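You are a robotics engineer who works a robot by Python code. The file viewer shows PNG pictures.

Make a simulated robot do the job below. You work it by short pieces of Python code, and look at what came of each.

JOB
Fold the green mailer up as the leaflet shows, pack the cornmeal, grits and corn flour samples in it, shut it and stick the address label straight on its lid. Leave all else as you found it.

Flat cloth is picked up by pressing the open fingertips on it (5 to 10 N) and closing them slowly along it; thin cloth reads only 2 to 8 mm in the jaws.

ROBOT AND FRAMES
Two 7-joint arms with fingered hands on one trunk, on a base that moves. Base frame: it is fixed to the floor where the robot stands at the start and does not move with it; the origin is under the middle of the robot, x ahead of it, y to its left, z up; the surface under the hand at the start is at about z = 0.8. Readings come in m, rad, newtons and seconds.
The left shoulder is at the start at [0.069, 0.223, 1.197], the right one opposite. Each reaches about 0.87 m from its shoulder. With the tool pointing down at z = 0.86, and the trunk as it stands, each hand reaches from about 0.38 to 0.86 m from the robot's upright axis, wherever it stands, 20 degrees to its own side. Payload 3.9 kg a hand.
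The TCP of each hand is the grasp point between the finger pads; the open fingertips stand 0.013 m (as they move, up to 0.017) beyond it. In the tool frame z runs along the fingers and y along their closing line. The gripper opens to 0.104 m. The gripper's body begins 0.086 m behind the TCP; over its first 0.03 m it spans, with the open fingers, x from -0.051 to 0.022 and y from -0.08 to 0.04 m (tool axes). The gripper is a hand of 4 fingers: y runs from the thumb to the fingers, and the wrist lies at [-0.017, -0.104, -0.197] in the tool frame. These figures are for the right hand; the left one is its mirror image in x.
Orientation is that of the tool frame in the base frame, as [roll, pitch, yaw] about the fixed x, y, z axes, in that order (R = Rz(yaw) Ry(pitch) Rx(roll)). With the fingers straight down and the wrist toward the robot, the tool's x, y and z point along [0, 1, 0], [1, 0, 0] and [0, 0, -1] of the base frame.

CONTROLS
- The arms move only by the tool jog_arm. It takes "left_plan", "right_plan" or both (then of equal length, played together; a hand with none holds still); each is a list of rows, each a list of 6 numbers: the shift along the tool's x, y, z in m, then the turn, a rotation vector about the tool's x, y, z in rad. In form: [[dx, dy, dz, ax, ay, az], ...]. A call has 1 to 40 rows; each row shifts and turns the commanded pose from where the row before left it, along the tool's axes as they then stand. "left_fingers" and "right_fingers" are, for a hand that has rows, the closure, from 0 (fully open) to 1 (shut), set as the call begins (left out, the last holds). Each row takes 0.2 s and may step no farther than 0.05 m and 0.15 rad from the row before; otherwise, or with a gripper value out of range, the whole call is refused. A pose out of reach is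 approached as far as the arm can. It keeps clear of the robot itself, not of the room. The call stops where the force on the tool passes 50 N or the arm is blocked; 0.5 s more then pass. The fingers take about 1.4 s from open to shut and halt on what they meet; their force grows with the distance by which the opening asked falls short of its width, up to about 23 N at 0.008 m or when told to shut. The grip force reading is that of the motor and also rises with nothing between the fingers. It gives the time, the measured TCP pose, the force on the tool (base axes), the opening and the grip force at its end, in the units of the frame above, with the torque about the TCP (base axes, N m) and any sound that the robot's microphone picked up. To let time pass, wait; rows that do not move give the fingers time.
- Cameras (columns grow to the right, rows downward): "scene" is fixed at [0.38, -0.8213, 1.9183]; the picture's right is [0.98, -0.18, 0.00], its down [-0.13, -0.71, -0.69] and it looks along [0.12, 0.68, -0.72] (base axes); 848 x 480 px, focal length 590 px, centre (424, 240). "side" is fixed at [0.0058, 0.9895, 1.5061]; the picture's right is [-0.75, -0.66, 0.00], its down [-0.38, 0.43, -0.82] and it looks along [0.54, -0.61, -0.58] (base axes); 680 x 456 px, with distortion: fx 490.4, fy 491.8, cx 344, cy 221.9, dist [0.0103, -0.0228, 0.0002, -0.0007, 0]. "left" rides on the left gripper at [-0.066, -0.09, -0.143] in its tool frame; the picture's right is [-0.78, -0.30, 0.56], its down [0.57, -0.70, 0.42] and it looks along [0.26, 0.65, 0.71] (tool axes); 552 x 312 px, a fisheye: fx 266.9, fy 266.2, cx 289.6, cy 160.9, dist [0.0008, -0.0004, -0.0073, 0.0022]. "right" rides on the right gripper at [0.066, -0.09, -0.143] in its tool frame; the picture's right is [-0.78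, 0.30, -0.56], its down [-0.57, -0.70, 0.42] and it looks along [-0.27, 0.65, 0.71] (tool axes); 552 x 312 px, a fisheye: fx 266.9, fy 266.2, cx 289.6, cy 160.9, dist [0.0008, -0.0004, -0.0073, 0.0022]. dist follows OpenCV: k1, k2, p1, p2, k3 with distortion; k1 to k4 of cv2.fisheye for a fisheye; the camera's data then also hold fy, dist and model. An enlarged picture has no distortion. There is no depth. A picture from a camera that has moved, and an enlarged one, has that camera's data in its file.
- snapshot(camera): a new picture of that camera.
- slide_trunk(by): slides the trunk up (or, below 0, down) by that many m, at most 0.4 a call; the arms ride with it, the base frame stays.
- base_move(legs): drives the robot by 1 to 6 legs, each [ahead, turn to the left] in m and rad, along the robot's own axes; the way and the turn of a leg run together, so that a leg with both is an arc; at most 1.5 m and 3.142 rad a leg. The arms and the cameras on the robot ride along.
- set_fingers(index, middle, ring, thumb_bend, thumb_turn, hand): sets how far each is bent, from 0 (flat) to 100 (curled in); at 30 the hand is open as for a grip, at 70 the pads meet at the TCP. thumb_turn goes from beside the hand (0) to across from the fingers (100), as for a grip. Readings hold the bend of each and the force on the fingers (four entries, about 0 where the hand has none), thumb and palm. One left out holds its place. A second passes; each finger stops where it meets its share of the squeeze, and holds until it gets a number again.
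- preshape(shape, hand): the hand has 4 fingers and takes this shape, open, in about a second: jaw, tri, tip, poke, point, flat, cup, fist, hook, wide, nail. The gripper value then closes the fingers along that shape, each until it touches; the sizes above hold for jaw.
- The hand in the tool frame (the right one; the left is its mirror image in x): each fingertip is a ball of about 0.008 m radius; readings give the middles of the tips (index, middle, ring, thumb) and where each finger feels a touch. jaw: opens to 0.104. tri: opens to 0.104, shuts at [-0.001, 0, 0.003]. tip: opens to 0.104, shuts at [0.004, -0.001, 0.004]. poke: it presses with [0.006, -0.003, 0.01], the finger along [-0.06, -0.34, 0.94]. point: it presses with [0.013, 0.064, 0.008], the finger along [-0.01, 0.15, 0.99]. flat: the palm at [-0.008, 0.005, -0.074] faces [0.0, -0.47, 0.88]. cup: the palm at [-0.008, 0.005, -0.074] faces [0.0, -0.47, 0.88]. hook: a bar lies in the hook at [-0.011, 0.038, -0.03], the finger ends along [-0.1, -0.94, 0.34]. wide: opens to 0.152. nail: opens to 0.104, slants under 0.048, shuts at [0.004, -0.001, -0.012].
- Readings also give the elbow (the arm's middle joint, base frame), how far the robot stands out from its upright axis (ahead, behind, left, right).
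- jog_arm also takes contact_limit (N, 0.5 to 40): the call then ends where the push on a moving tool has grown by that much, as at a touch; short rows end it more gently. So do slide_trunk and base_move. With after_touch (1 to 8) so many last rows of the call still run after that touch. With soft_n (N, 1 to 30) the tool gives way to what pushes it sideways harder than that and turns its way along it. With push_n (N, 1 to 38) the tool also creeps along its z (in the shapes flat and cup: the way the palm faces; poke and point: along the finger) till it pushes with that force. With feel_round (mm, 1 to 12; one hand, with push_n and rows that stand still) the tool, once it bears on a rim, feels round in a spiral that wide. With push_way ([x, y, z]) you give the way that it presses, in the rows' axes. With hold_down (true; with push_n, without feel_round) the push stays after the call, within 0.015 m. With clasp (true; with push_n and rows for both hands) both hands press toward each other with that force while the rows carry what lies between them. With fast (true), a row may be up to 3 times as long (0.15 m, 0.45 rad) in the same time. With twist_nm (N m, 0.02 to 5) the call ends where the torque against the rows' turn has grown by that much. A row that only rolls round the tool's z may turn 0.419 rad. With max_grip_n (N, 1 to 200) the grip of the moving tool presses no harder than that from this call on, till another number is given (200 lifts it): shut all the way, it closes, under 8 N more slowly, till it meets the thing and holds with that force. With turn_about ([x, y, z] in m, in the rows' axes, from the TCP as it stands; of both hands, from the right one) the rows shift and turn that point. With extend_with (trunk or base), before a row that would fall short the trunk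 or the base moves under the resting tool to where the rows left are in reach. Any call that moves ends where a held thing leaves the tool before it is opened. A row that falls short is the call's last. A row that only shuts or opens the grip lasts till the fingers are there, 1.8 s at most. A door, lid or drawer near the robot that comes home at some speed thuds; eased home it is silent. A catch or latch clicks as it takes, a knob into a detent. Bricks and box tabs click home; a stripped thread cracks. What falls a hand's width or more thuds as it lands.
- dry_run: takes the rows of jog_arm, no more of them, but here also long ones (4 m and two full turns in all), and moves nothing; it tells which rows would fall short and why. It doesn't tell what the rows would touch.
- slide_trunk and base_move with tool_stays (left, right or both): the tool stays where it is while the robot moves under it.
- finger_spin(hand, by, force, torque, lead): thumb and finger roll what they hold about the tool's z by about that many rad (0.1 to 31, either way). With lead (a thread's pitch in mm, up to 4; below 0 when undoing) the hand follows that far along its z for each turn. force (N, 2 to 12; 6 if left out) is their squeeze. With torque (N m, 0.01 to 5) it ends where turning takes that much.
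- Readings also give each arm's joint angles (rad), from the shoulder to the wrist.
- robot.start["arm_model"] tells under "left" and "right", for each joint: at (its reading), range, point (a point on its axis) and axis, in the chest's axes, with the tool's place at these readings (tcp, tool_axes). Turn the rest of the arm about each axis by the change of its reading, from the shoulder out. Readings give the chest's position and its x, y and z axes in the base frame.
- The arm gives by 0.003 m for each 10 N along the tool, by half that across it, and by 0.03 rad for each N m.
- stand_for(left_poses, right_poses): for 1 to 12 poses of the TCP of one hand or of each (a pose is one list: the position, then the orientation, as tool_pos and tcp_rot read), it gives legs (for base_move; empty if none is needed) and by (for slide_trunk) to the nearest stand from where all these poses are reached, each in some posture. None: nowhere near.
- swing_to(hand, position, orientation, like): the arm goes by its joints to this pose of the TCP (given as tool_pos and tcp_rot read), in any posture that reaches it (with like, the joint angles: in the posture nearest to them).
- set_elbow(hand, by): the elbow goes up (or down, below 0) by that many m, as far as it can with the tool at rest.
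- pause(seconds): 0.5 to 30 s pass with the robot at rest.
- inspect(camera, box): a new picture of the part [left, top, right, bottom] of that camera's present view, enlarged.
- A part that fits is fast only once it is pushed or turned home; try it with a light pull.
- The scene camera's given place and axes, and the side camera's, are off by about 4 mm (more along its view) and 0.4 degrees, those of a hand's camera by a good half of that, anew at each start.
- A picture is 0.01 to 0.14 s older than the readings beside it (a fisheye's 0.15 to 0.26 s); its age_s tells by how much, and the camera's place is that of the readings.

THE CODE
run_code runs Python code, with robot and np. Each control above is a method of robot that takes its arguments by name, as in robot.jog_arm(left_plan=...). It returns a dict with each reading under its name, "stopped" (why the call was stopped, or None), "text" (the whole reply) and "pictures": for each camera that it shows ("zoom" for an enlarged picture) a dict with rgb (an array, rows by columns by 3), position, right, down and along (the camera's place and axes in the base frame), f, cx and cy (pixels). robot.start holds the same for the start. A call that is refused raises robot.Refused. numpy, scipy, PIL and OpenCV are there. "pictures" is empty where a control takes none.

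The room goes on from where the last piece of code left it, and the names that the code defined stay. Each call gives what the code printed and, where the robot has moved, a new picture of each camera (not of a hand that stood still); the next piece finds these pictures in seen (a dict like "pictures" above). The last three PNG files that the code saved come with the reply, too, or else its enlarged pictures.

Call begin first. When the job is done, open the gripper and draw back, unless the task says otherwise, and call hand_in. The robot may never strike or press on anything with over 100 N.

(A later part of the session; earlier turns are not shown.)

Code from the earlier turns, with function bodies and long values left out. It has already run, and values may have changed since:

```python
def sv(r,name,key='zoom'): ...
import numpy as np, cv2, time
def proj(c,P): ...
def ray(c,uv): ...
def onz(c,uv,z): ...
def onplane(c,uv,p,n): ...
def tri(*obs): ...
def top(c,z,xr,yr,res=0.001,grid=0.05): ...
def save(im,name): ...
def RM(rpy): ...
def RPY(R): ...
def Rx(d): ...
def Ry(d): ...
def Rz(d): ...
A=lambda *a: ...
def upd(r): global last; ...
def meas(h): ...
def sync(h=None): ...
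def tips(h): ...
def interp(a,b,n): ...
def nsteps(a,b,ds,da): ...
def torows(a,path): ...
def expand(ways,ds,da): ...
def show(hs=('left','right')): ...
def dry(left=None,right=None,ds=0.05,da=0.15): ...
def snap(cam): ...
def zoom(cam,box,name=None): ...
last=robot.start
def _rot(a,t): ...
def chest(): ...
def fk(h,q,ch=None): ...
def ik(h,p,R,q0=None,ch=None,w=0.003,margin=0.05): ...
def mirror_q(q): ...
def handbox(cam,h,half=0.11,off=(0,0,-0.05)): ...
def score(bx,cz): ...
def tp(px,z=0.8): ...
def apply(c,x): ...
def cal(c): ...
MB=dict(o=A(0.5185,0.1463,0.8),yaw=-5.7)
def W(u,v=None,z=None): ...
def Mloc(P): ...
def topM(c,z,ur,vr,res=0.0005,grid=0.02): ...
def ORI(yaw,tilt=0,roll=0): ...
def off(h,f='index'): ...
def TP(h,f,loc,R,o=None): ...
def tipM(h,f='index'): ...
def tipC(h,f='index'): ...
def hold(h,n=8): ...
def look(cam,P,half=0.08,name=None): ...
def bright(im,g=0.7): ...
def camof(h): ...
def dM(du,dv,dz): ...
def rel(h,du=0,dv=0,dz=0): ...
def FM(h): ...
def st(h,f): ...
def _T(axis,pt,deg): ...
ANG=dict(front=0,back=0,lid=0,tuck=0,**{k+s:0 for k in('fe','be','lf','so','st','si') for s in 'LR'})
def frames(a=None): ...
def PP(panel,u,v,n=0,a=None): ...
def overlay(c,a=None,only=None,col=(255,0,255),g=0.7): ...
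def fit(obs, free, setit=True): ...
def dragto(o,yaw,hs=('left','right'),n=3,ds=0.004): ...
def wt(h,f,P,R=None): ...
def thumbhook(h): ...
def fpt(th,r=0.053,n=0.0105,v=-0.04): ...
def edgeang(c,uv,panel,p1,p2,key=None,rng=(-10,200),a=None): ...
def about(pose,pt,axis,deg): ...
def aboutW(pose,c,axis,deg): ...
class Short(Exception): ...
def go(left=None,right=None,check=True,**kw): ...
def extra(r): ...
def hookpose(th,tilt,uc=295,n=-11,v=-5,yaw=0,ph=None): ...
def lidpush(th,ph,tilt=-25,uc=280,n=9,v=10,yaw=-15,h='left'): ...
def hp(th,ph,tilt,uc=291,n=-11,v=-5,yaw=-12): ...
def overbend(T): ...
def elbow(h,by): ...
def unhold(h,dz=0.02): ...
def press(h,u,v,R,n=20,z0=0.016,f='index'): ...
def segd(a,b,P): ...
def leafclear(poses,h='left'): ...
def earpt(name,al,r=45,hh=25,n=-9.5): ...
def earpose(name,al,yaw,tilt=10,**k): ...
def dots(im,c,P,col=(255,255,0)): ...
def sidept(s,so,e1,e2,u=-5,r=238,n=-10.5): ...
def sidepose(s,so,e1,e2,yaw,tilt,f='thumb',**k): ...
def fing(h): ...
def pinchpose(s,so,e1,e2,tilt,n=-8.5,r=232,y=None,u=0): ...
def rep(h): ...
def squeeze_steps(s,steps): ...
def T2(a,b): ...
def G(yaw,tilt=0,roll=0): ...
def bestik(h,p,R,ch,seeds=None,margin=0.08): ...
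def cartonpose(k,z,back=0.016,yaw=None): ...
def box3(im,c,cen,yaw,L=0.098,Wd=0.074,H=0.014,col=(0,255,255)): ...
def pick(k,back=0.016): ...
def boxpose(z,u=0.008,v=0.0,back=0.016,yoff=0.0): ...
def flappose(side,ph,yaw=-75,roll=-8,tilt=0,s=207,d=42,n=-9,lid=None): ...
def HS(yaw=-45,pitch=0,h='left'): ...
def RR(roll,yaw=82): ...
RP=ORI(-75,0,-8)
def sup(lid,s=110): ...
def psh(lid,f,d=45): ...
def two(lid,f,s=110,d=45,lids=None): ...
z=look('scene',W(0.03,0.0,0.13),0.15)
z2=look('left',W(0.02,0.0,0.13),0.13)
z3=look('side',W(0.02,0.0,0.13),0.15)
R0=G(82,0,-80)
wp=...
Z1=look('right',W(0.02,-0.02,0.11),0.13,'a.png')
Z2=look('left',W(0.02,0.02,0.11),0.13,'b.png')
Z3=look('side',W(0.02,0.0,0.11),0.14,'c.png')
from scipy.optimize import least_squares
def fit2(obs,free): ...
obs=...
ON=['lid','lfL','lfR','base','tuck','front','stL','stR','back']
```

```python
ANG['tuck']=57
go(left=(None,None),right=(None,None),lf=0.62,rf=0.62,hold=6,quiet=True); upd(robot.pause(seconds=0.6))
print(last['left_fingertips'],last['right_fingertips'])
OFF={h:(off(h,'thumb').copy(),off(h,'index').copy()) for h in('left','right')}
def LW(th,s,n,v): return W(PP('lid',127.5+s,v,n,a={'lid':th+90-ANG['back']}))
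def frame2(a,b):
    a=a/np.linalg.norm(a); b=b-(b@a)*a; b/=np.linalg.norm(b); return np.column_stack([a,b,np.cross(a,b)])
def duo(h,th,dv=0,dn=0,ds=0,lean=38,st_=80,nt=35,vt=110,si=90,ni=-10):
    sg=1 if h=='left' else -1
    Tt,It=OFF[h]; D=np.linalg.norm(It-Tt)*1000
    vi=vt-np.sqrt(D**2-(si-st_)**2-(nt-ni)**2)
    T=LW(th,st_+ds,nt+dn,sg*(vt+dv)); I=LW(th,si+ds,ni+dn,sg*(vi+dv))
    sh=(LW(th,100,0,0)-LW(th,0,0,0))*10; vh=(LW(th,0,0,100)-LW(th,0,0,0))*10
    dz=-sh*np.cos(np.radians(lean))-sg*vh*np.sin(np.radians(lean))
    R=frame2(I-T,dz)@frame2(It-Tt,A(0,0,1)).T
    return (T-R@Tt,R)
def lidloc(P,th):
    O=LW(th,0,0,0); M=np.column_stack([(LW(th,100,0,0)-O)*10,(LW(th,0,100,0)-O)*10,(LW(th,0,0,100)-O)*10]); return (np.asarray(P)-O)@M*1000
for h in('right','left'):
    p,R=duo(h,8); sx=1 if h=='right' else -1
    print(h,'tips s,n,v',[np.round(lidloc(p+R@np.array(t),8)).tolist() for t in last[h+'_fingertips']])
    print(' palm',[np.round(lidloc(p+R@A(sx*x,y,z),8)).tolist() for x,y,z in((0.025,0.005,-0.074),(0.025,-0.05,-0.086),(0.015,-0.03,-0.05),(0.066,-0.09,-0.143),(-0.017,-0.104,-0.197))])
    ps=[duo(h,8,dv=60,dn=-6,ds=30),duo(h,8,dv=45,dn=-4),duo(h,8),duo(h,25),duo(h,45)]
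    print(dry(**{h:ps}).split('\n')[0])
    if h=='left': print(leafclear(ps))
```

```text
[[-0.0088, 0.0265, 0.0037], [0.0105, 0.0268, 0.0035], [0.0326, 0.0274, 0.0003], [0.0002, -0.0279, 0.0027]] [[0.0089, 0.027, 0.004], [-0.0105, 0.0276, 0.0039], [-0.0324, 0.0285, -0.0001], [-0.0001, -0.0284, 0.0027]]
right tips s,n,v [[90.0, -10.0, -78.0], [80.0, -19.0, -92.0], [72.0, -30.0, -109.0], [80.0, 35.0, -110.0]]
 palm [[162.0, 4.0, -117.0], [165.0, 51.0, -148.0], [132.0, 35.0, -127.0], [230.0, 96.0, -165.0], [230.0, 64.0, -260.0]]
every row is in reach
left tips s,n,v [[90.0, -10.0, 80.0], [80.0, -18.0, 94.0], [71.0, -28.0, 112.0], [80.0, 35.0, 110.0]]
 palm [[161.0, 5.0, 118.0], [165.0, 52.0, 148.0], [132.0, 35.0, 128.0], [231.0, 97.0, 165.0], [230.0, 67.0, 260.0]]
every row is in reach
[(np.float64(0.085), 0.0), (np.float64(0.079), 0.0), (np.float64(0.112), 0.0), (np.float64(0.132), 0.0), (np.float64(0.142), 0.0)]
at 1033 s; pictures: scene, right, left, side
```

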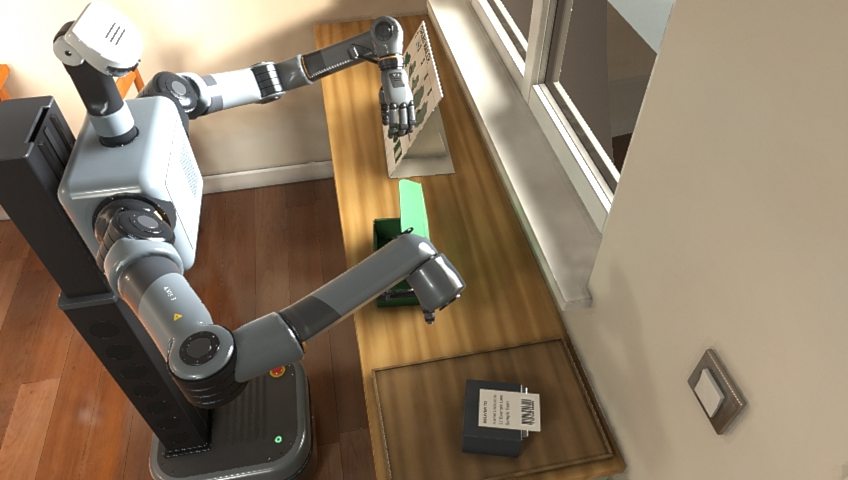

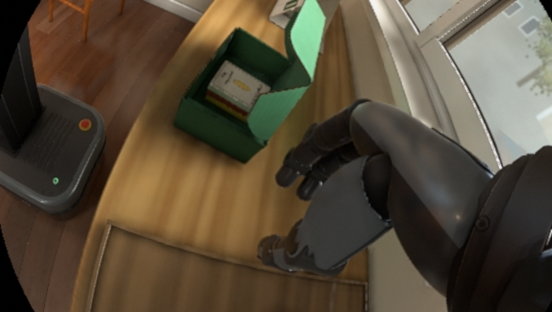

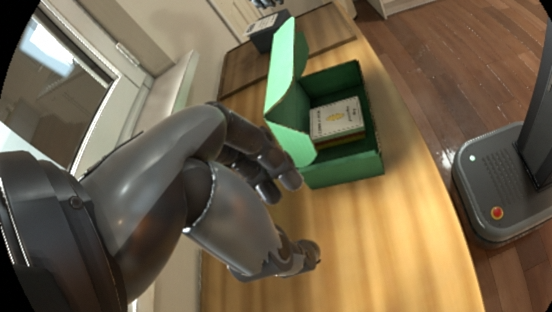

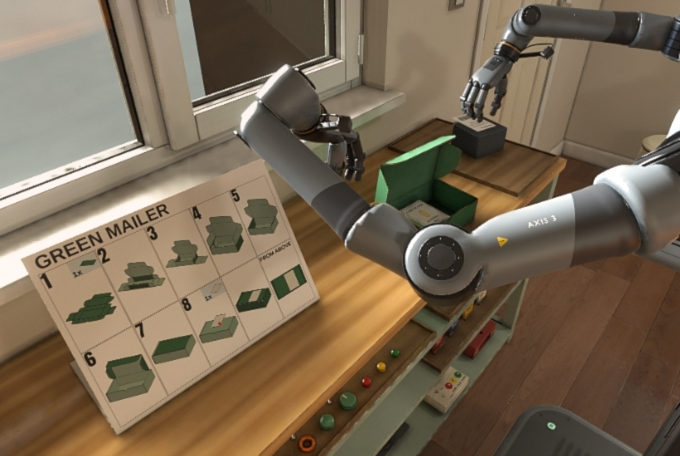

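```python
go(left=[duo('left',8,dv=70,dn=-6,ds=65),duo('left',8,dv=50,dn=-6,ds=10),duo('left',8,dv=40,dn=-5)],right=[duo('right',8,dv=80,dn=-6,ds=65),duo('right',8,dv=50,dn=-6,ds=10),duo('right',8,dv=40,dn=-5)],ds=0.012,da=0.1,hold=2)
def rep2(th):
    for h in('left','right'):
        T=tips(h); print(' ',h,'th',np.round(lidloc(T[3],th)),'ix',np.round(lidloc(T[0],th)),FM(h),last[h+'_finger forces'],last.get(h+'_touch') and [i for i,t in enumerate(last[h+'_touch']) if t])
    if extra(last): print(extra(last))
rep2(8)
z=look('side',W(0.03,0.0,0.12),0.16); save(overlay(z,only=['lid','lfL','lfR']),'a.png')
z=look('right',W(0.04,-0.1,0.10),0.09); save(overlay(z,only=['lid','lfL','lfR','stR']),'b.png')
z=look('left',W(0.04,0.1,0.10),0.09); save(overlay(z,only=['lid','lfL','lfR','stL']),'c.png')
```

```text
left p [0.5709 0.2685 0.9464] err mm [-0.5 -0.5 -2.1] 0.4deg F [0.2, 0.2, -0.9] ff [0.1, 0.1, 0.1, 0.0, 0.1, 0.1] gap 0.0389
  right p [ 0.5405 -0.0064  0.9486] err mm [ 2.3  0.7 -0. ] 0.3deg F [0.4, -0.4, 0.7] ff [0.1, 0.1, 0.0, 0.0, 0.1, 0.0] gap 0.0391
  left th [ 78.  31. 149.] ix [ 88. -14. 119.] [ 0.2  0.2 -0.9] [0.1, 0.1, 0.1, 0.0, 0.1, 0.1] None
  right th [  80.   29. -149.] ix [  90.  -17. -117.] [ 0.4 -0.3  0.7] [0.1, 0.1, 0.0, 0.0, 0.1, 0.0] None
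at 1037 s; pictures: scene, right, left, side, a.png, b.png, c.png
```

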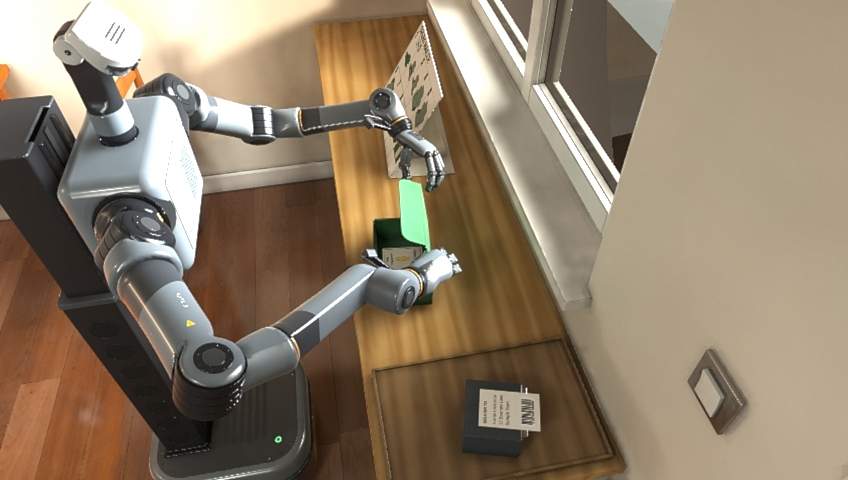

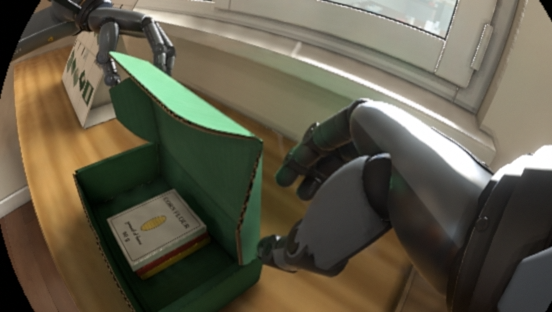

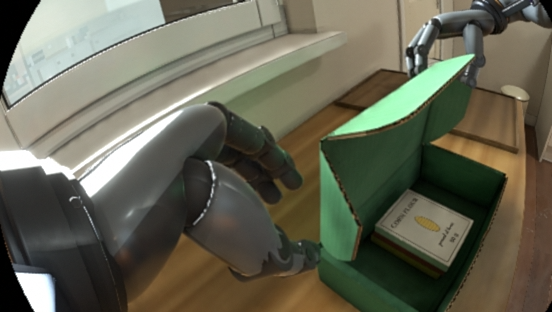

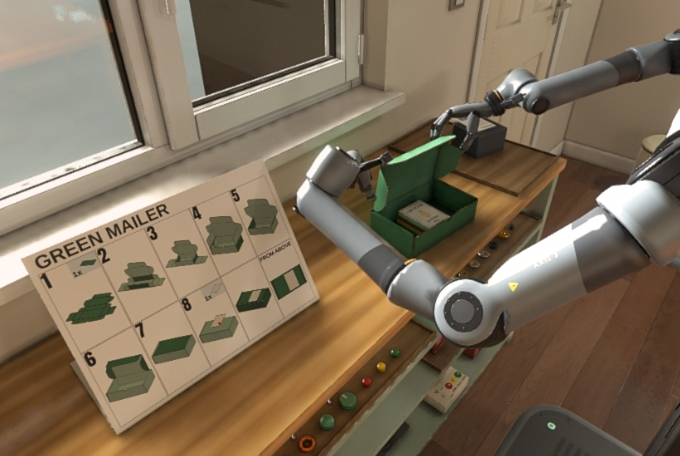

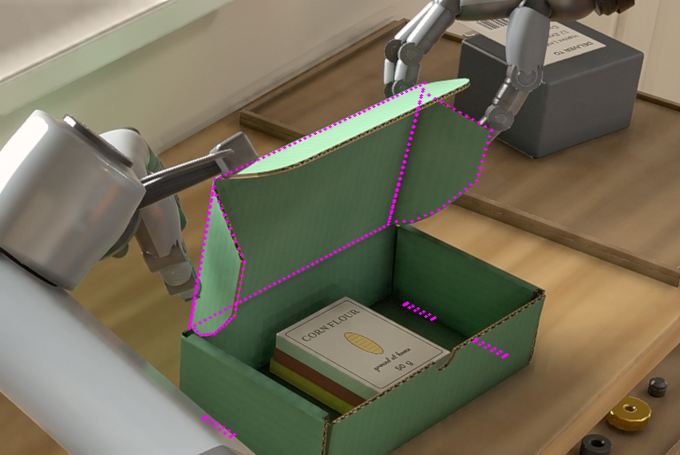

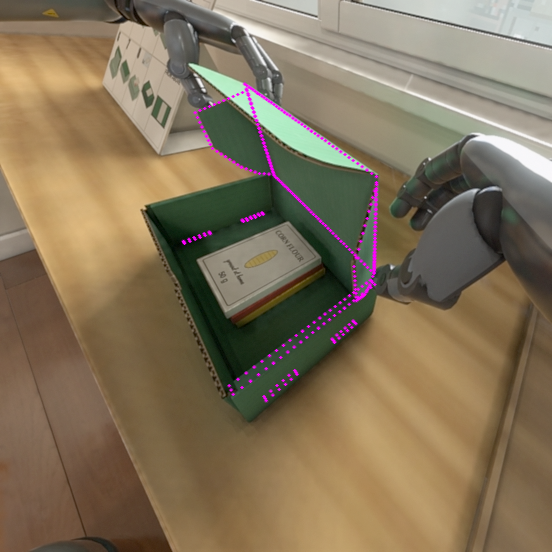

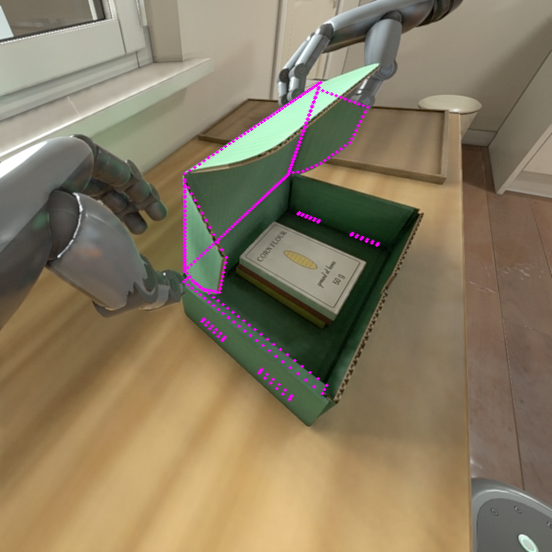

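```python
def duo2(th,**k):
    go(left=duo('left',th,**k),right=duo('right',th,**k),ds=0.004,da=0.05,free=False,quiet=True,hold=1); print(th,k); rep2(th)
for dv,dn in((25,-5),(12,-4),(0,-2)): duo2(8,dv=dv,dn=dn)
a={'lfL':98,'lfR':98}
z=look('right',W(0.04,-0.1,0.10),0.07); save(overlay(z,a=a,only=['lid','lfL','lfR','stR']),'b.png')
z=look('left',W(0.04,0.1,0.10),0.07); save(overlay(z,a=a,only=['lid','lfL','lfR','stL']),'c.png')
```

```text
8 {'dv': 25, 'dn': -5}
  left th [ 81.  31. 134.] ix [ 91. -14. 104.] [ 0.7 -0.1 -0.2] [0.0, 0.0, 0.0, 0.1, 0.0, 0.1] None
  right th [  80.   30. -136.] ix [  90.  -16. -105.] [0.1 0.  0.4] [0.1, 0.1, 0.0, 0.0, 0.2, 0.0] None
8 {'dv': 12, 'dn': -4}
  left th [ 81.  34. 124.] ix [ 91. -12.  93.] [-0.   0.4 -0.5] [0.0, 0.1, 0.0, 0.1, 0.6, 0.0] [3]
  right th [  81.   33. -124.] ix [ 90. -13. -91.] [ 0.1 -1.4 -0.2] [0.1, 0.1, 0.0, 0.0, 1.1, 0.1] [3]
8 {'dv': 0, 'dn': -2}
  left th [ 81.  34. 111.] ix [ 91. -12.  80.] [0.3 1.6 0.3] [0.0, 0.0, 0.1, 0.0, 1.6, 0.0] [3]
  right th [  80.   32. -110.] ix [ 91. -13. -78.] [ 0.6 -2.5  0. ] [0.0, 0.1, 0.0, 0.0, 2.1, 0.1] [3]
at 1041 s; pictures: scene, right, left, side, b.png, c.png
```

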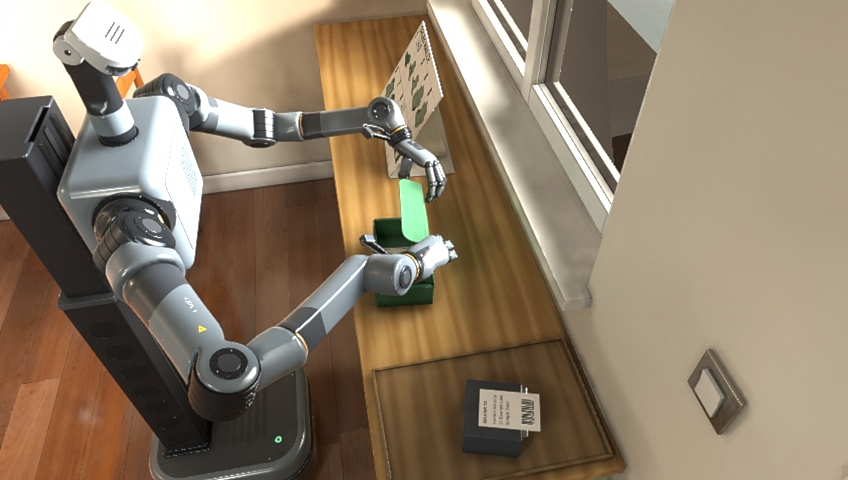

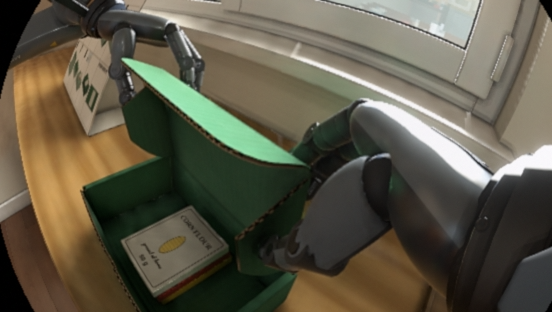

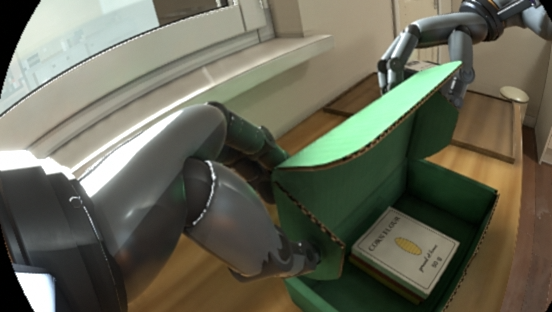

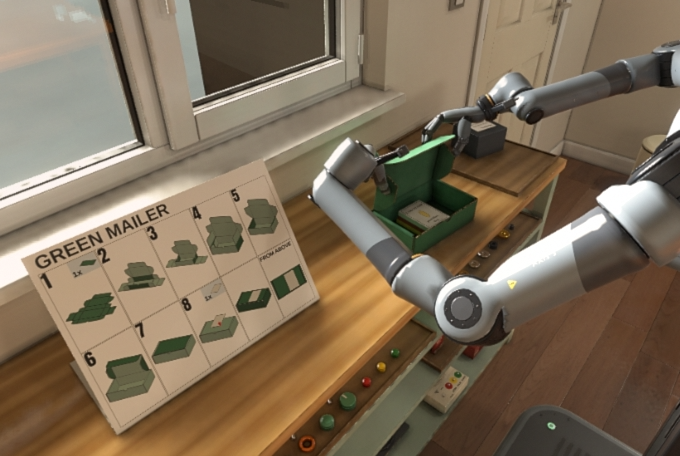

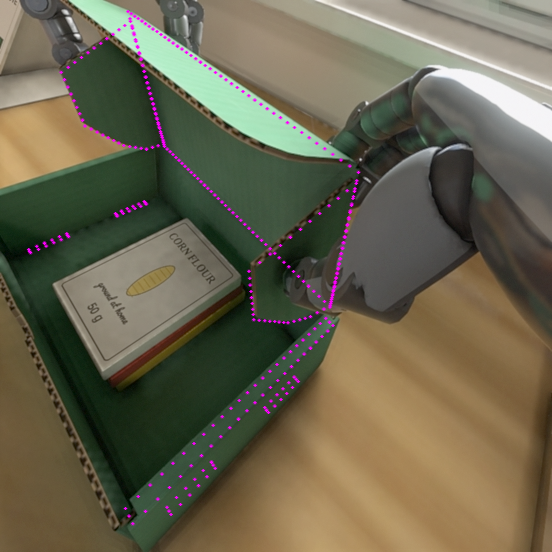

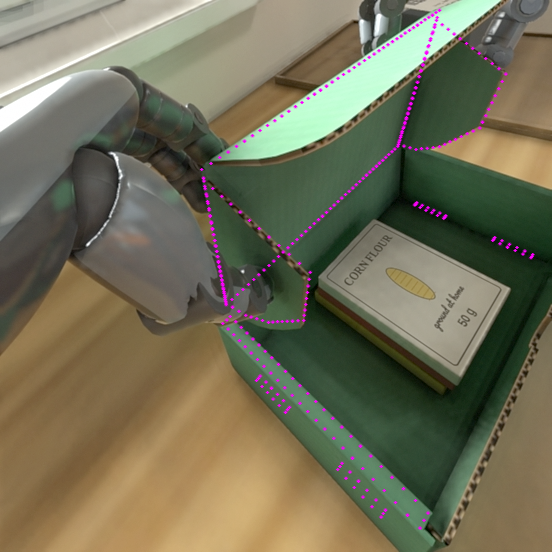

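```python
for th,ds in((15,-0.5),(22,-1),(29,-2),(36,-3)): duo2(th,ds=ds)
a={'lfL':97,'lfR':97,'lid':36+90-ANG['back']}
z=look('right',W(0.03,-0.1,0.09),0.07); save(overlay(z,a=a,only=['lid','lfL','lfR','stR']),'b.png')
z=look('left',W(0.03,0.1,0.09),0.07); save(overlay(z,a=a,only=['lid','lfL','lfR','stL']),'c.png')
```

```text
15 {'ds': -0.5}
  left th [ 81.  36. 112.] ix [ 91. -10.  81.] [0.8 1.8 1.2] [0.1, 0.0, 0.0, 0.0, 1.4, 0.0] [3]
  right th [  80.   36. -112.] ix [ 90. -11. -80.] [ 0.4 -1.8  0.4] [0.0, 0.0, 0.0, 0.0, 1.3, 0.0] [3]
22 {'ds': -1}
  left th [ 81.  36. 111.] ix [ 92. -11.  79.] [1.1 1.  0.7] [0.6, 0.0, 0.1, 0.1, 1.4, 0.1] [0, 3]
  right th [  79.   36. -111.] ix [ 90. -11. -78.] [ 0.4 -1.2  0.4] [0.4, 0.0, 0.0, 0.0, 1.2, 0.1] [0, 3]
29 {'ds': -2}
  left th [ 78.  36. 111.] ix [ 88. -10.  79.] [ 0.7 -0.1  0.6] [1.0, 0.0, 0.1, 0.1, 1.4, 0.1] [0, 3]
  right th [  78.   35. -111.] ix [ 89. -12. -78.] [ 0.6 -1.1  1.3] [0.5, 0.1, 0.0, 0.0, 1.3, 0.1] [0, 3]
36 {'ds': -3}
  left th [ 78.  35. 109.] ix [ 89. -11.  78.] [1.  1.7 1.3] [1.4, 0.0, 0.0, 0.0, 1.2, 0.0] [0, 3]
  right th [  79.   33. -112.] ix [ 89. -12. -78.] [-0.2 -0.8  1.3] [0.8, 0.1, 0.1, 0.1, 1.1, 0.0] [0, 3]
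at 1047 s; pictures: scene, right, left, side, b.png, c.png
```

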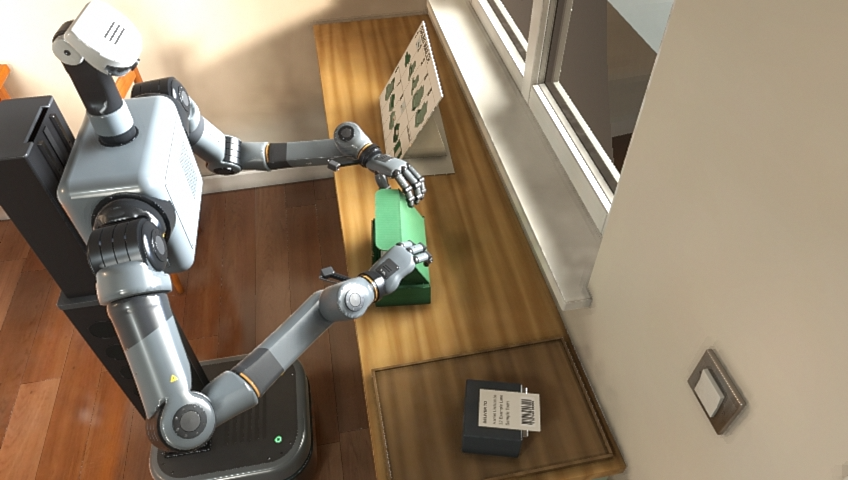

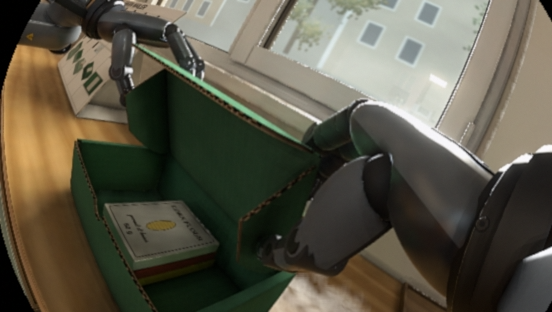

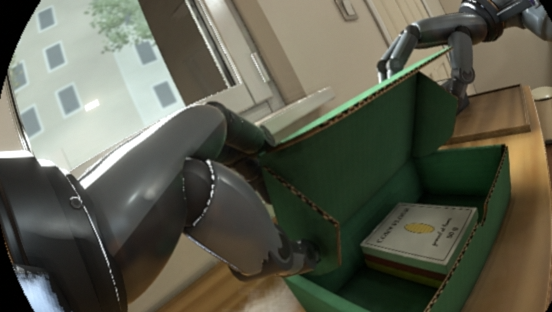

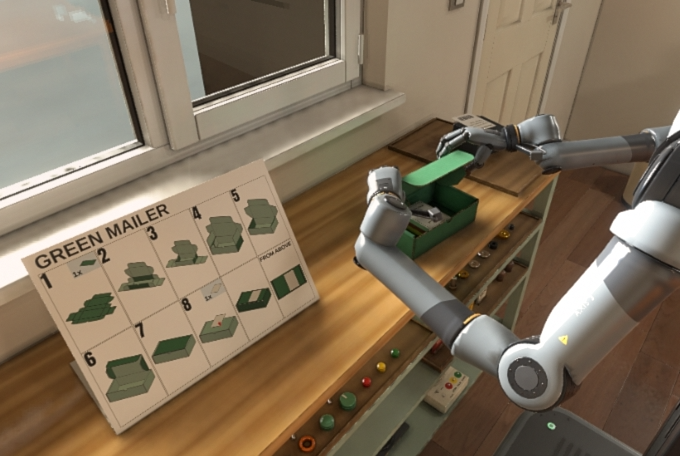

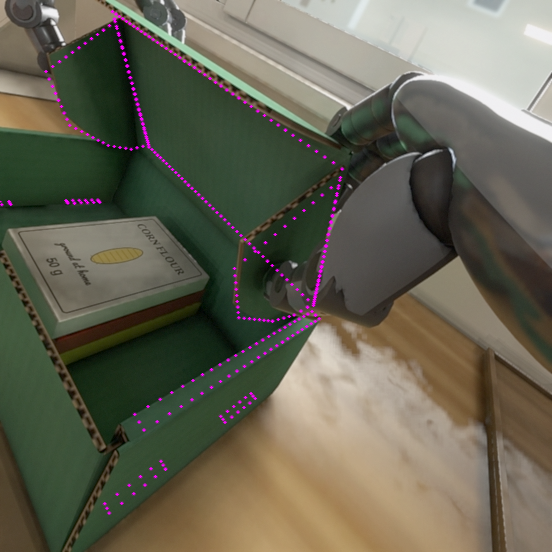

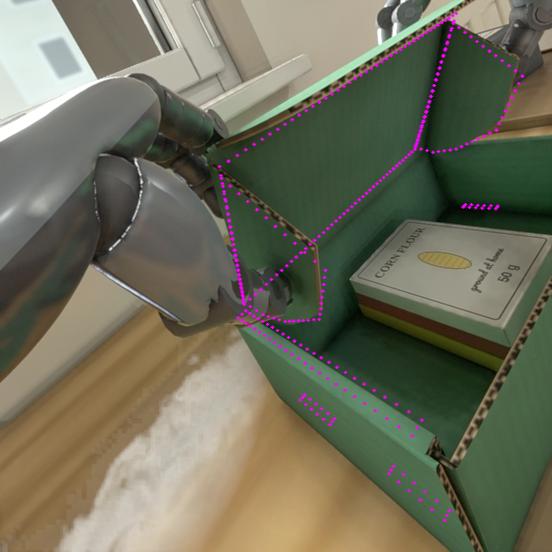

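```python
ZL=z; ZR=look('right',W(0.03,-0.1,0.09),0.07)
ANG['lid']=36; ANG['lfL']=97; ANG['lfR']=97
obs=[(ZL,(318,246),'lfL',226,159.5),(ZL,(453,467),'front',-127,113),(ZL,(517,57),'lfR',226,-159.5),(ZR,(240,241),'lfR',226,-159.5),(ZR,(104,452),'front',-127,-113),(ZR,(50,55),'lfL',226,159.5),(ZR,(150,146),'lid',127.5,106),(ZL,(419,150),'lid',127.5,-106)]
fit2(obs,['x','y','yaw','lid','lfL','lfR','back'])
ON2=['lid','lfL','lfR','stR','stL','front']
save(overlay(ZR,only=ON2),'b.png'); save(overlay(ZL,only=ON2),'c.png')
TH=ANG['lid']+ANG['back']-90; print(TH); rep2(TH)
z=look('scene',W(0.02,0.0,0.10),0.14); save(overlay(z,only=ON2+['tuck','base']),'a.png')
```

```text
{'x': np.float64(495.5), 'y': np.float64(137.5), 'yaw': -7.3, 'lid': 35.9, 'lfL': 97.8, 'lfR': 99.4, 'back': 84.0} res [1.8 2.9 3.  1.4 1.6 2.2 4.8 2.4]
29.900554551403573
  left th [ 72.  39. 110.] ix [87. -6. 79.] [1.  1.7 1.3] [1.4, 0.0, 0.0, 0.0, 1.2, 0.0] [0, 3]
  right th [  72.   36. -111.] ix [ 87.  -8. -78.] [-0.2 -0.8  1.3] [0.8, 0.1, 0.1, 0.1, 1.1, 0.0] [0, 3]
at 1047 s; pictures: b.png, c.png, a.png
```

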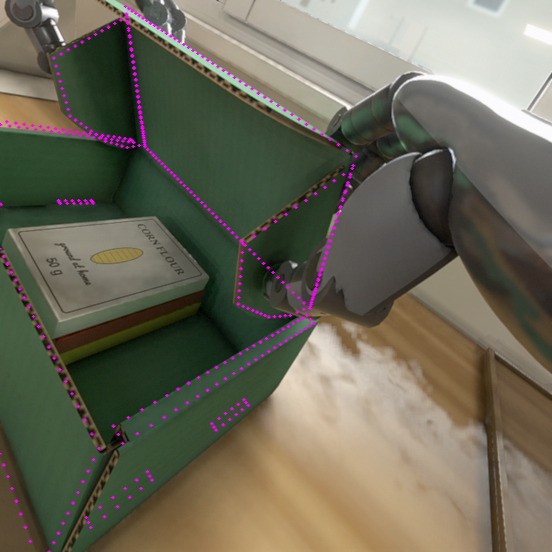

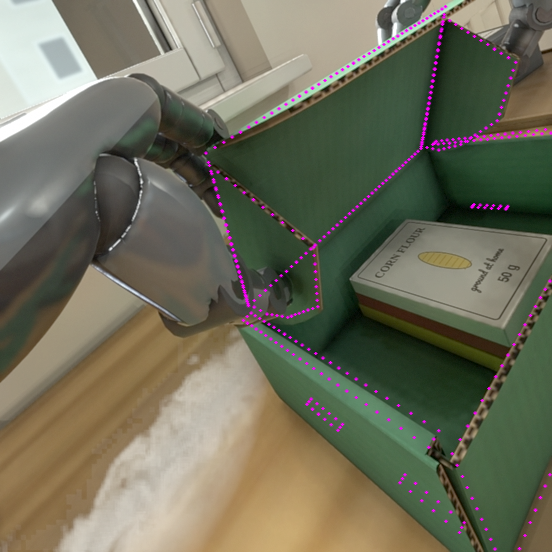

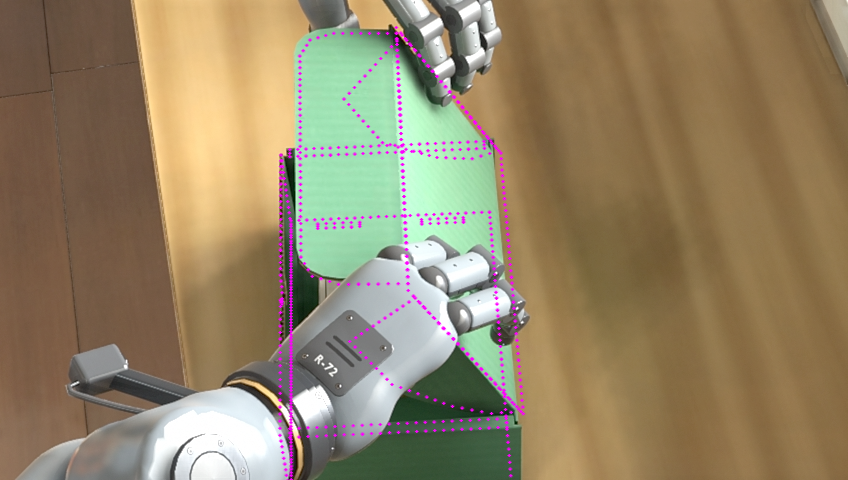

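```python
MB['o'][0]=0.4963; ANG['back']=87.3; ANG['lid']=33.5; rep2(30.8)
for th,ds in((36,-4),(41,-6),(46,-7)): duo2(th,ds=ds,dv=0.5)
ANG['lid']=45+90-ANG['back']
ZR=look('right',W(0.02,-0.1,0.08),0.07); save(overlay(ZR,only=ON2),'b.png')
ZL=look('left',W(0.02,0.1,0.08),0.07); save(overlay(ZL,only=ON2),'c.png')
z=look('scene',W(0.02,0.0,0.09),0.14); save(overlay(z,only=ON2+['tuck','base']),'a.png')
```

```text
left th [ 71.  35. 109.] ix [ 85. -10.  79.] [1.  1.7 1.3] [1.4, 0.0, 0.0, 0.0, 1.2, 0.0] [0, 3]
  right th [  71.   33. -111.] ix [ 85. -11. -78.] [-0.2 -0.8  1.3] [0.8, 0.1, 0.1, 0.1, 1.1, 0.0] [0, 3]
36 {'ds': -4, 'dv': 0.5}
  left th [ 76.  37. 111.] ix [ 87. -11.  80.] [0.2 0.9 1.5] [0.6, 0.0, 0.0, 0.0, 1.4, 0.0] [0, 3]
  right th [  75.   33. -111.] ix [ 87. -12. -78.] [-0.  -0.4  1.9] [1.3, 0.0, 0.0, 0.0, 1.3, 0.1] [0, 3]
41 {'ds': -6, 'dv': 0.5}
  left th [ 74.  35. 110.] ix [ 85. -11.  80.] [-0.5  1.3  1.9] [1.0, 0.1, 0.0, 0.0, 1.2, 0.0] [0, 3]
  right th [  74.   35. -111.] ix [ 85. -11. -79.] [ 0.6 -1.2  3. ] [1.1, 0.1, 0.1, 0.0, 1.4, 0.0] [0, 3]
46 {'ds': -7, 'dv': 0.5}
  left th [ 74.  36. 110.] ix [ 84. -12.  79.] [-1.1  1.1  1.1] [0.9, 0.1, 0.0, 0.1, 1.1, 0.1] [0, 3]
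  right th [  75.   35. -111.] ix [ 85. -10. -79.] [ 1.  -0.6  1.5] [1.4, 0.0, 0.0, 0.0, 1.5, 0.0] [0, 3]
at 1050 s; pictures: scene, right, left, side, b.png, c.png, a.png
```

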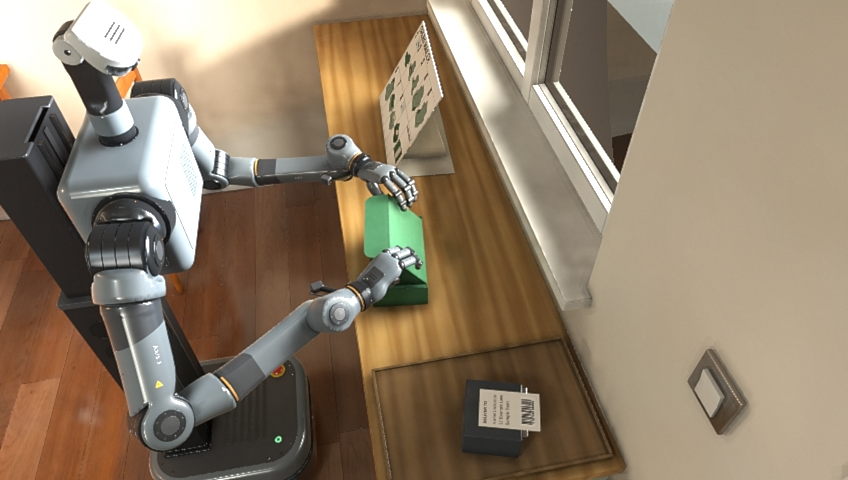

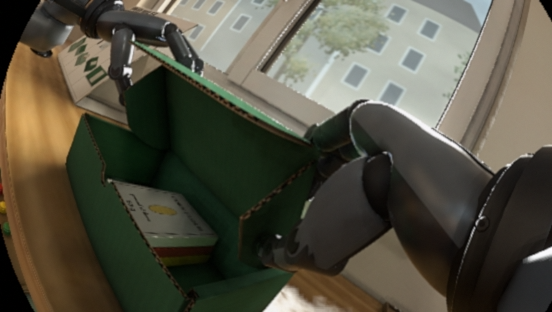

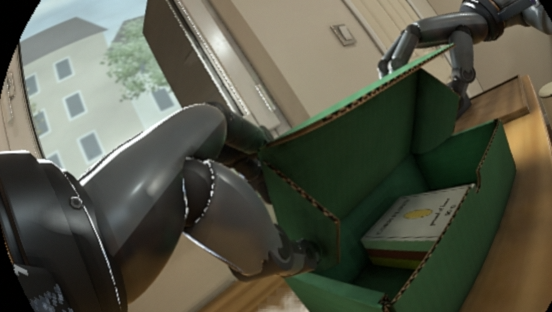

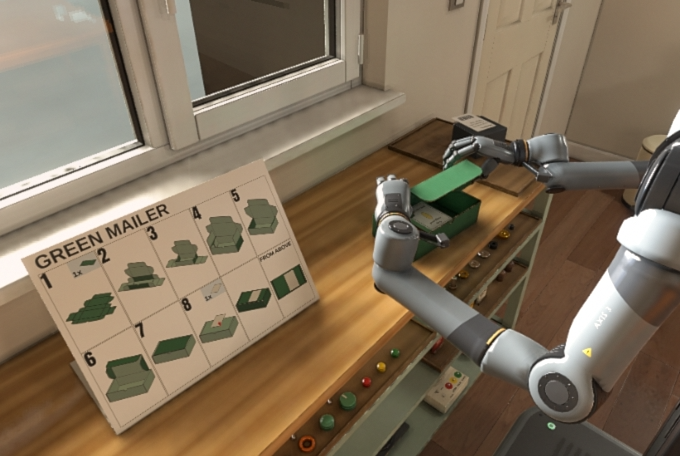

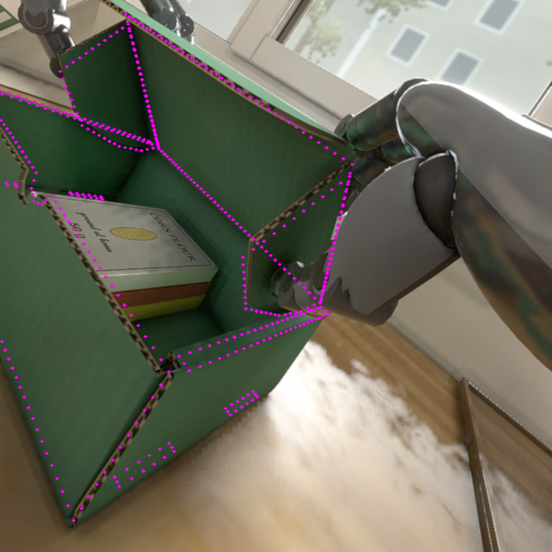

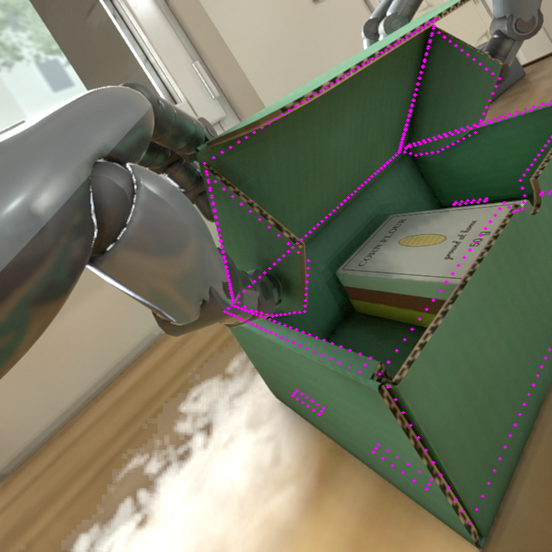

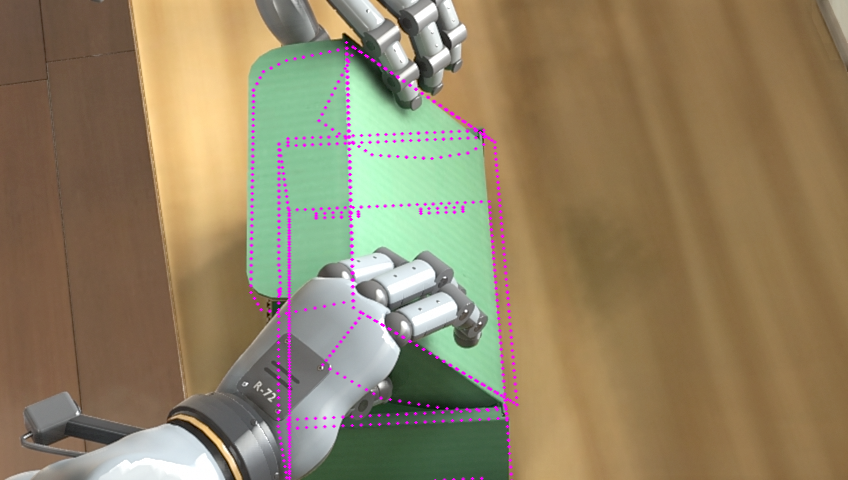

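```python
MB['o'][0]=0.4923; ANG['back']=88; ANG['lid']=44.5; rep2(42.5)
def ixp(h,th,thR,s=84,v=79,n=-10.5):
    sg=1 if h=='left' else -1; R=duo(h,thR)[1]
    return (LW(th,s,n,sg*v)-R@OFF[h][1],R)
def ix2(th,thR,**k):
    go(left=ixp('left',th,thR,**k),right=ixp('right',th,thR,**k),ds=0.004,da=0.05,free=False,quiet=True,hold=1); print(th,k); rep2(th)
ix2(48,46,s=82,v=83); ix2(53,43,s=81,v=89); ix2(59,39,s=80,v=92); ix2(65,35,s=80,v=93)
ANG['lid']=65+90-ANG['back']; ANG['lfL']=88; ANG['lfR']=88
ZR=look('right',W(0.0,-0.08,0.08),0.08); save(overlay(ZR,only=ON2+['tuck']),'b.png')
ZL=look('left',W(0.0,0.08,0.08),0.08); save(overlay(ZL,only=ON2+['tuck']),'c.png')
z=look('scene',W(0.0,0.0,0.08),0.14); save(overlay(z,only=ON2+['tuck','base']),'a.png')
```

```text
left th [ 68.  37. 111.] ix [ 82. -11.  79.] [-1.1  1.1  1.1] [0.9, 0.1, 0.0, 0.1, 1.1, 0.1] [0, 3]
  right th [  70.   37. -110.] ix [ 82.  -8. -78.] [ 1.  -0.6  1.5] [1.4, 0.0, 0.0, 0.0, 1.5, 0.0] [0, 3]
48 {'s': 82, 'v': 83}
  left th [ 75.  35. 115.] ix [ 83. -13.  83.] [1.2 0.9 0.2] [1.0, 0.1, 0.0, 0.0, 0.9, 0.0] [0, 3]
  right th [  74.   36. -114.] ix [ 83. -11. -82.] [ 1.3 -0.7  1.3] [1.5, 0.1, 0.1, 0.0, 0.8, 0.0] [0, 3]
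53 {'s': 81, 'v': 89}
  left th [ 79.  37. 118.] ix [ 81. -10.  88.] [0.5 0.1 2.6] [1.8, 0.0, 0.1, 0.0, 0.1, 0.1] [0]
  right th [  79.   35. -120.] ix [ 82. -12. -87.] [0.3 0.5 2.3] [1.9, 0.0, 0.0, 0.0, 0.0, 0.0] [0]
59 {'s': 80, 'v': 92}
  left th [ 86.  36. 121.] ix [ 79. -10.  91.] [ 0.3 -0.7  1.9] [1.9, 0.0, 0.0, 0.0, 0.0, 0.1] [0]
  right th [  86.   35. -123.] ix [ 81. -10. -91.] [0.6 0.7 1.6] [2.2, 0.0, 0.1, 0.0, 0.0, 0.0] [0]
65 {'s': 80, 'v': 93}
  left th [ 95.  35. 122.] ix [79. -9. 92.] [ 1.1 -0.8  0.4] [1.4, 0.0, 0.0, 0.0, 0.1, 0.1] [0]
  right th [  93.   32. -126.] ix [ 80. -12. -93.] [1.3 0.7 3. ] [2.7, 0.0, 0.0, 0.0, 0.0, 0.0] [0]
at 1054 s; pictures: scene, right, left, side, b.png, c.png, a.png
```

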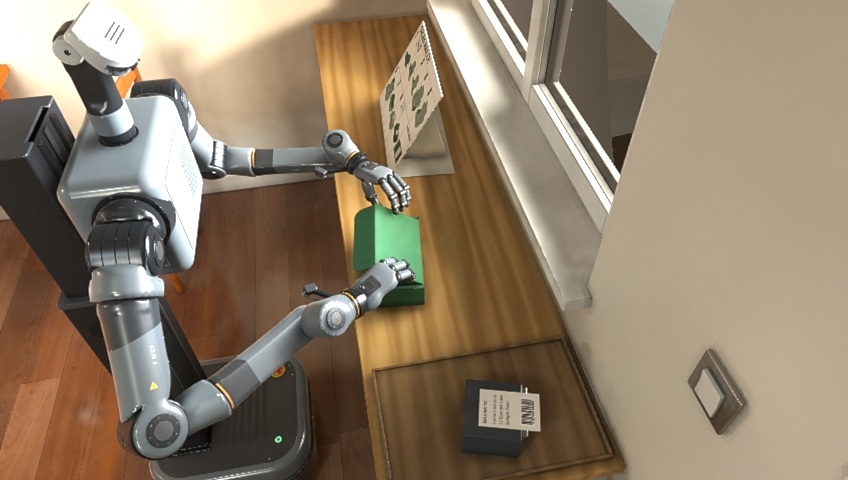

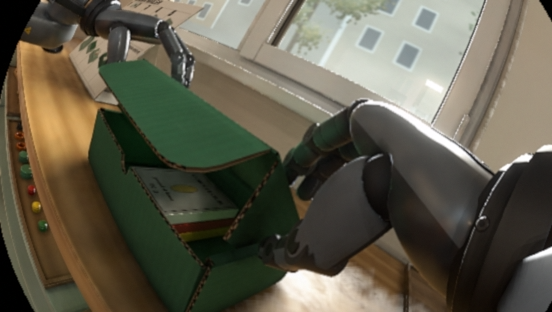

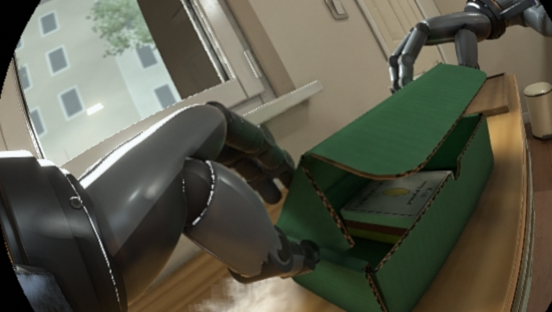

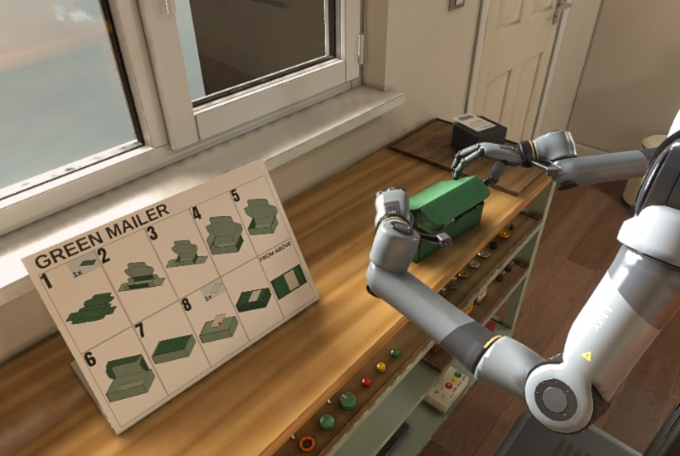

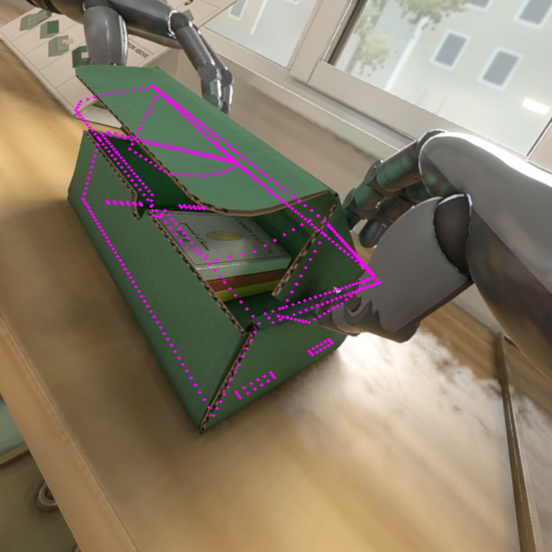

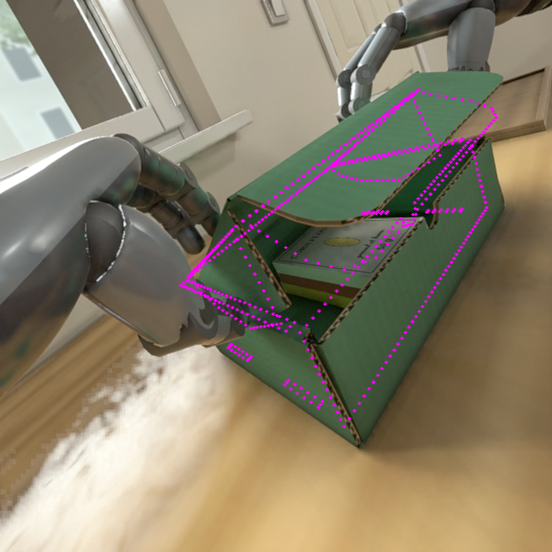

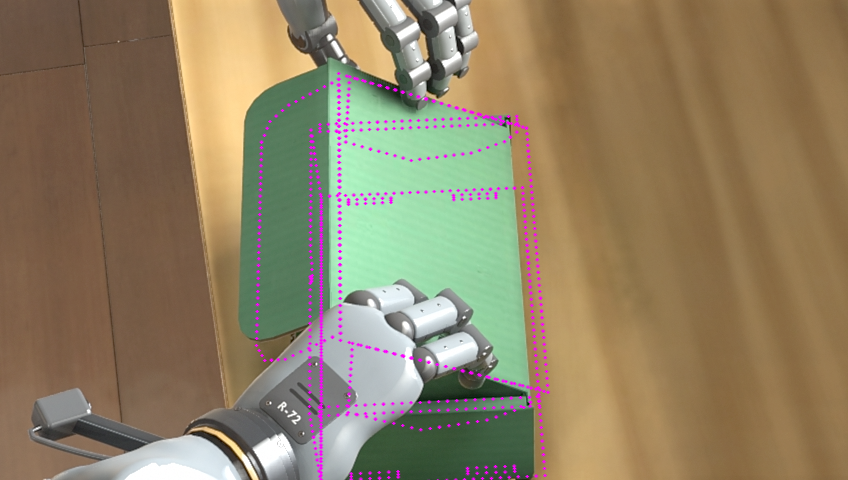

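```python
obs=[(ZR,(202,432),'base',-65,-115),(ZR,(247,330),'front',-127,-113),(ZR,(335,192),'lid',252,-105.5),(ZL,(362,446),'base',-65,115),(ZL,(319,343),'front',-127,113),(ZL,(230,198),'lid',252,105.5),(z,(330,60),'lid',252,105.5),(z,(506,127),'lid',127.5,105.5),(z,(526,394),'lid',127.5,-105.5)]
fit2(obs,['x','y','yaw','lid','back','front'])
TH=ANG['lid']+ANG['back']-90; rep2(TH)
ix2(TH+3,35,s=76,v=92); ix2(TH+6,33,s=77,v=92)
for d in (2,-3,-8,-13,-18): ix2(TH+d,33,s=78,v=92)
```

```text
{'x': np.float64(483.1), 'y': np.float64(138.2), 'yaw': -6.8, 'lid': 56.8, 'back': 90.5, 'front': 87.5} res [1.  0.8 1.7 1.6 1.5 0.6 2.3 1.  1.1]
  left th [ 79.  41. 123.] ix [69. -5. 92.] [ 1.1 -0.8  0.4] [1.4, 0.0, 0.0, 0.0, 0.1, 0.1] [0]
  right th [  79.   38. -125.] ix [ 71.  -7. -93.] [1.3 0.7 3. ] [2.7, 0.0, 0.0, 0.0, 0.0, 0.0] [0]
60.349501418685946 {'s': 76, 'v': 92}
  left th [ 88.  36. 122.] ix [ 75. -10.  92.] [0.2 0.4 1.1] [1.0, 0.1, 0.0, 0.0, 0.1, 0.0] [0]
  right th [  87.   34. -123.] ix [ 77. -11. -93.] [ 1.4  0.7 -0.5] [0.2, 0.0, 0.0, 0.0, 0.0, 0.1] None
63.349501418685946 {'s': 77, 'v': 92}
  left th [ 93.  35. 121.] ix [ 78. -11.  90.] [ 0.8 -0.2  1.5] [2.0, 0.0, 0.1, 0.1, 0.0, 0.1] [0]
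  right th [  92.   34. -124.] ix [ 78. -12. -91.] [1.1 0.1 0.9] [1.3, 0.0, 0.0, 0.0, 0.0, 0.0] [0]
59.349501418685946 {'s': 78, 'v': 92}
  left th [ 90.  35. 123.] ix [ 78. -10.  93.] [1.2 0.3 0.5] [0.8, 0.0, 0.0, 0.0, 0.0, 0.1] [0]
  right th [  89.   36. -124.] ix [ 78. -11. -91.] [0.3 0.3 0.8] [0.1, 0.0, 0.0, 0.0, 0.0, 0.0] None
54.349501418685946 {'s': 78, 'v': 92}
  left th [ 85.  36. 122.] ix [ 77. -10.  92.] [-0.3 -0.1  0. ] [0.2, 0.0, 0.0, 0.1, 0.0, 0.0] None
  right th [  86.   37. -125.] ix [ 80. -10. -92.] [-0.8  0.1  0.3] [0.3, 0.1, 0.1, 0.0, 0.0, 0.1] None
49.349501418685946 {'s': 78, 'v': 92}
  left th [ 83.  36. 122.] ix [ 79. -11.  92.] [-0.2 -0.3 -0.3] [0.1, 0.0, 0.1, 0.0, 0.0, 0.1] None
  right th [  81.   37. -125.] ix [ 79. -10. -91.] [0. 0. 0.] [0.0, 0.0, 0.0, 0.0, 0.0, 0.0] None
44.349501418685946 {'s': 78, 'v': 92}
  left th [ 79.  37. 122.] ix [ 80. -10.  92.] [-0.5 -0.8 -0.1] [0.1, 0.0, 0.0, 0.1, 0.0, 0.0] None
  right th [  78.   38. -125.] ix [ 80. -10. -91.] [-0.3 -0.1 -0.3] [0.1, 0.0, 0.0, 0.1, 0.1, 0.0] None
39.349501418685946 {'s': 78, 'v': 92}
  left th [ 73.  36. 122.] ix [ 78. -11.  92.] [ 0.3 -0.2  0.9] [0.0, 0.0, 0.0, 0.0, 0.0, 0.1] None
  right th [  72.   38. -125.] ix [ 78. -10. -91.] [-0.2 -0.4  0.2] [0.0, 0.0, 0.1, 0.0, 0.1, 0.1] None
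at 1061 s; pictures: scene, right, left, side
```

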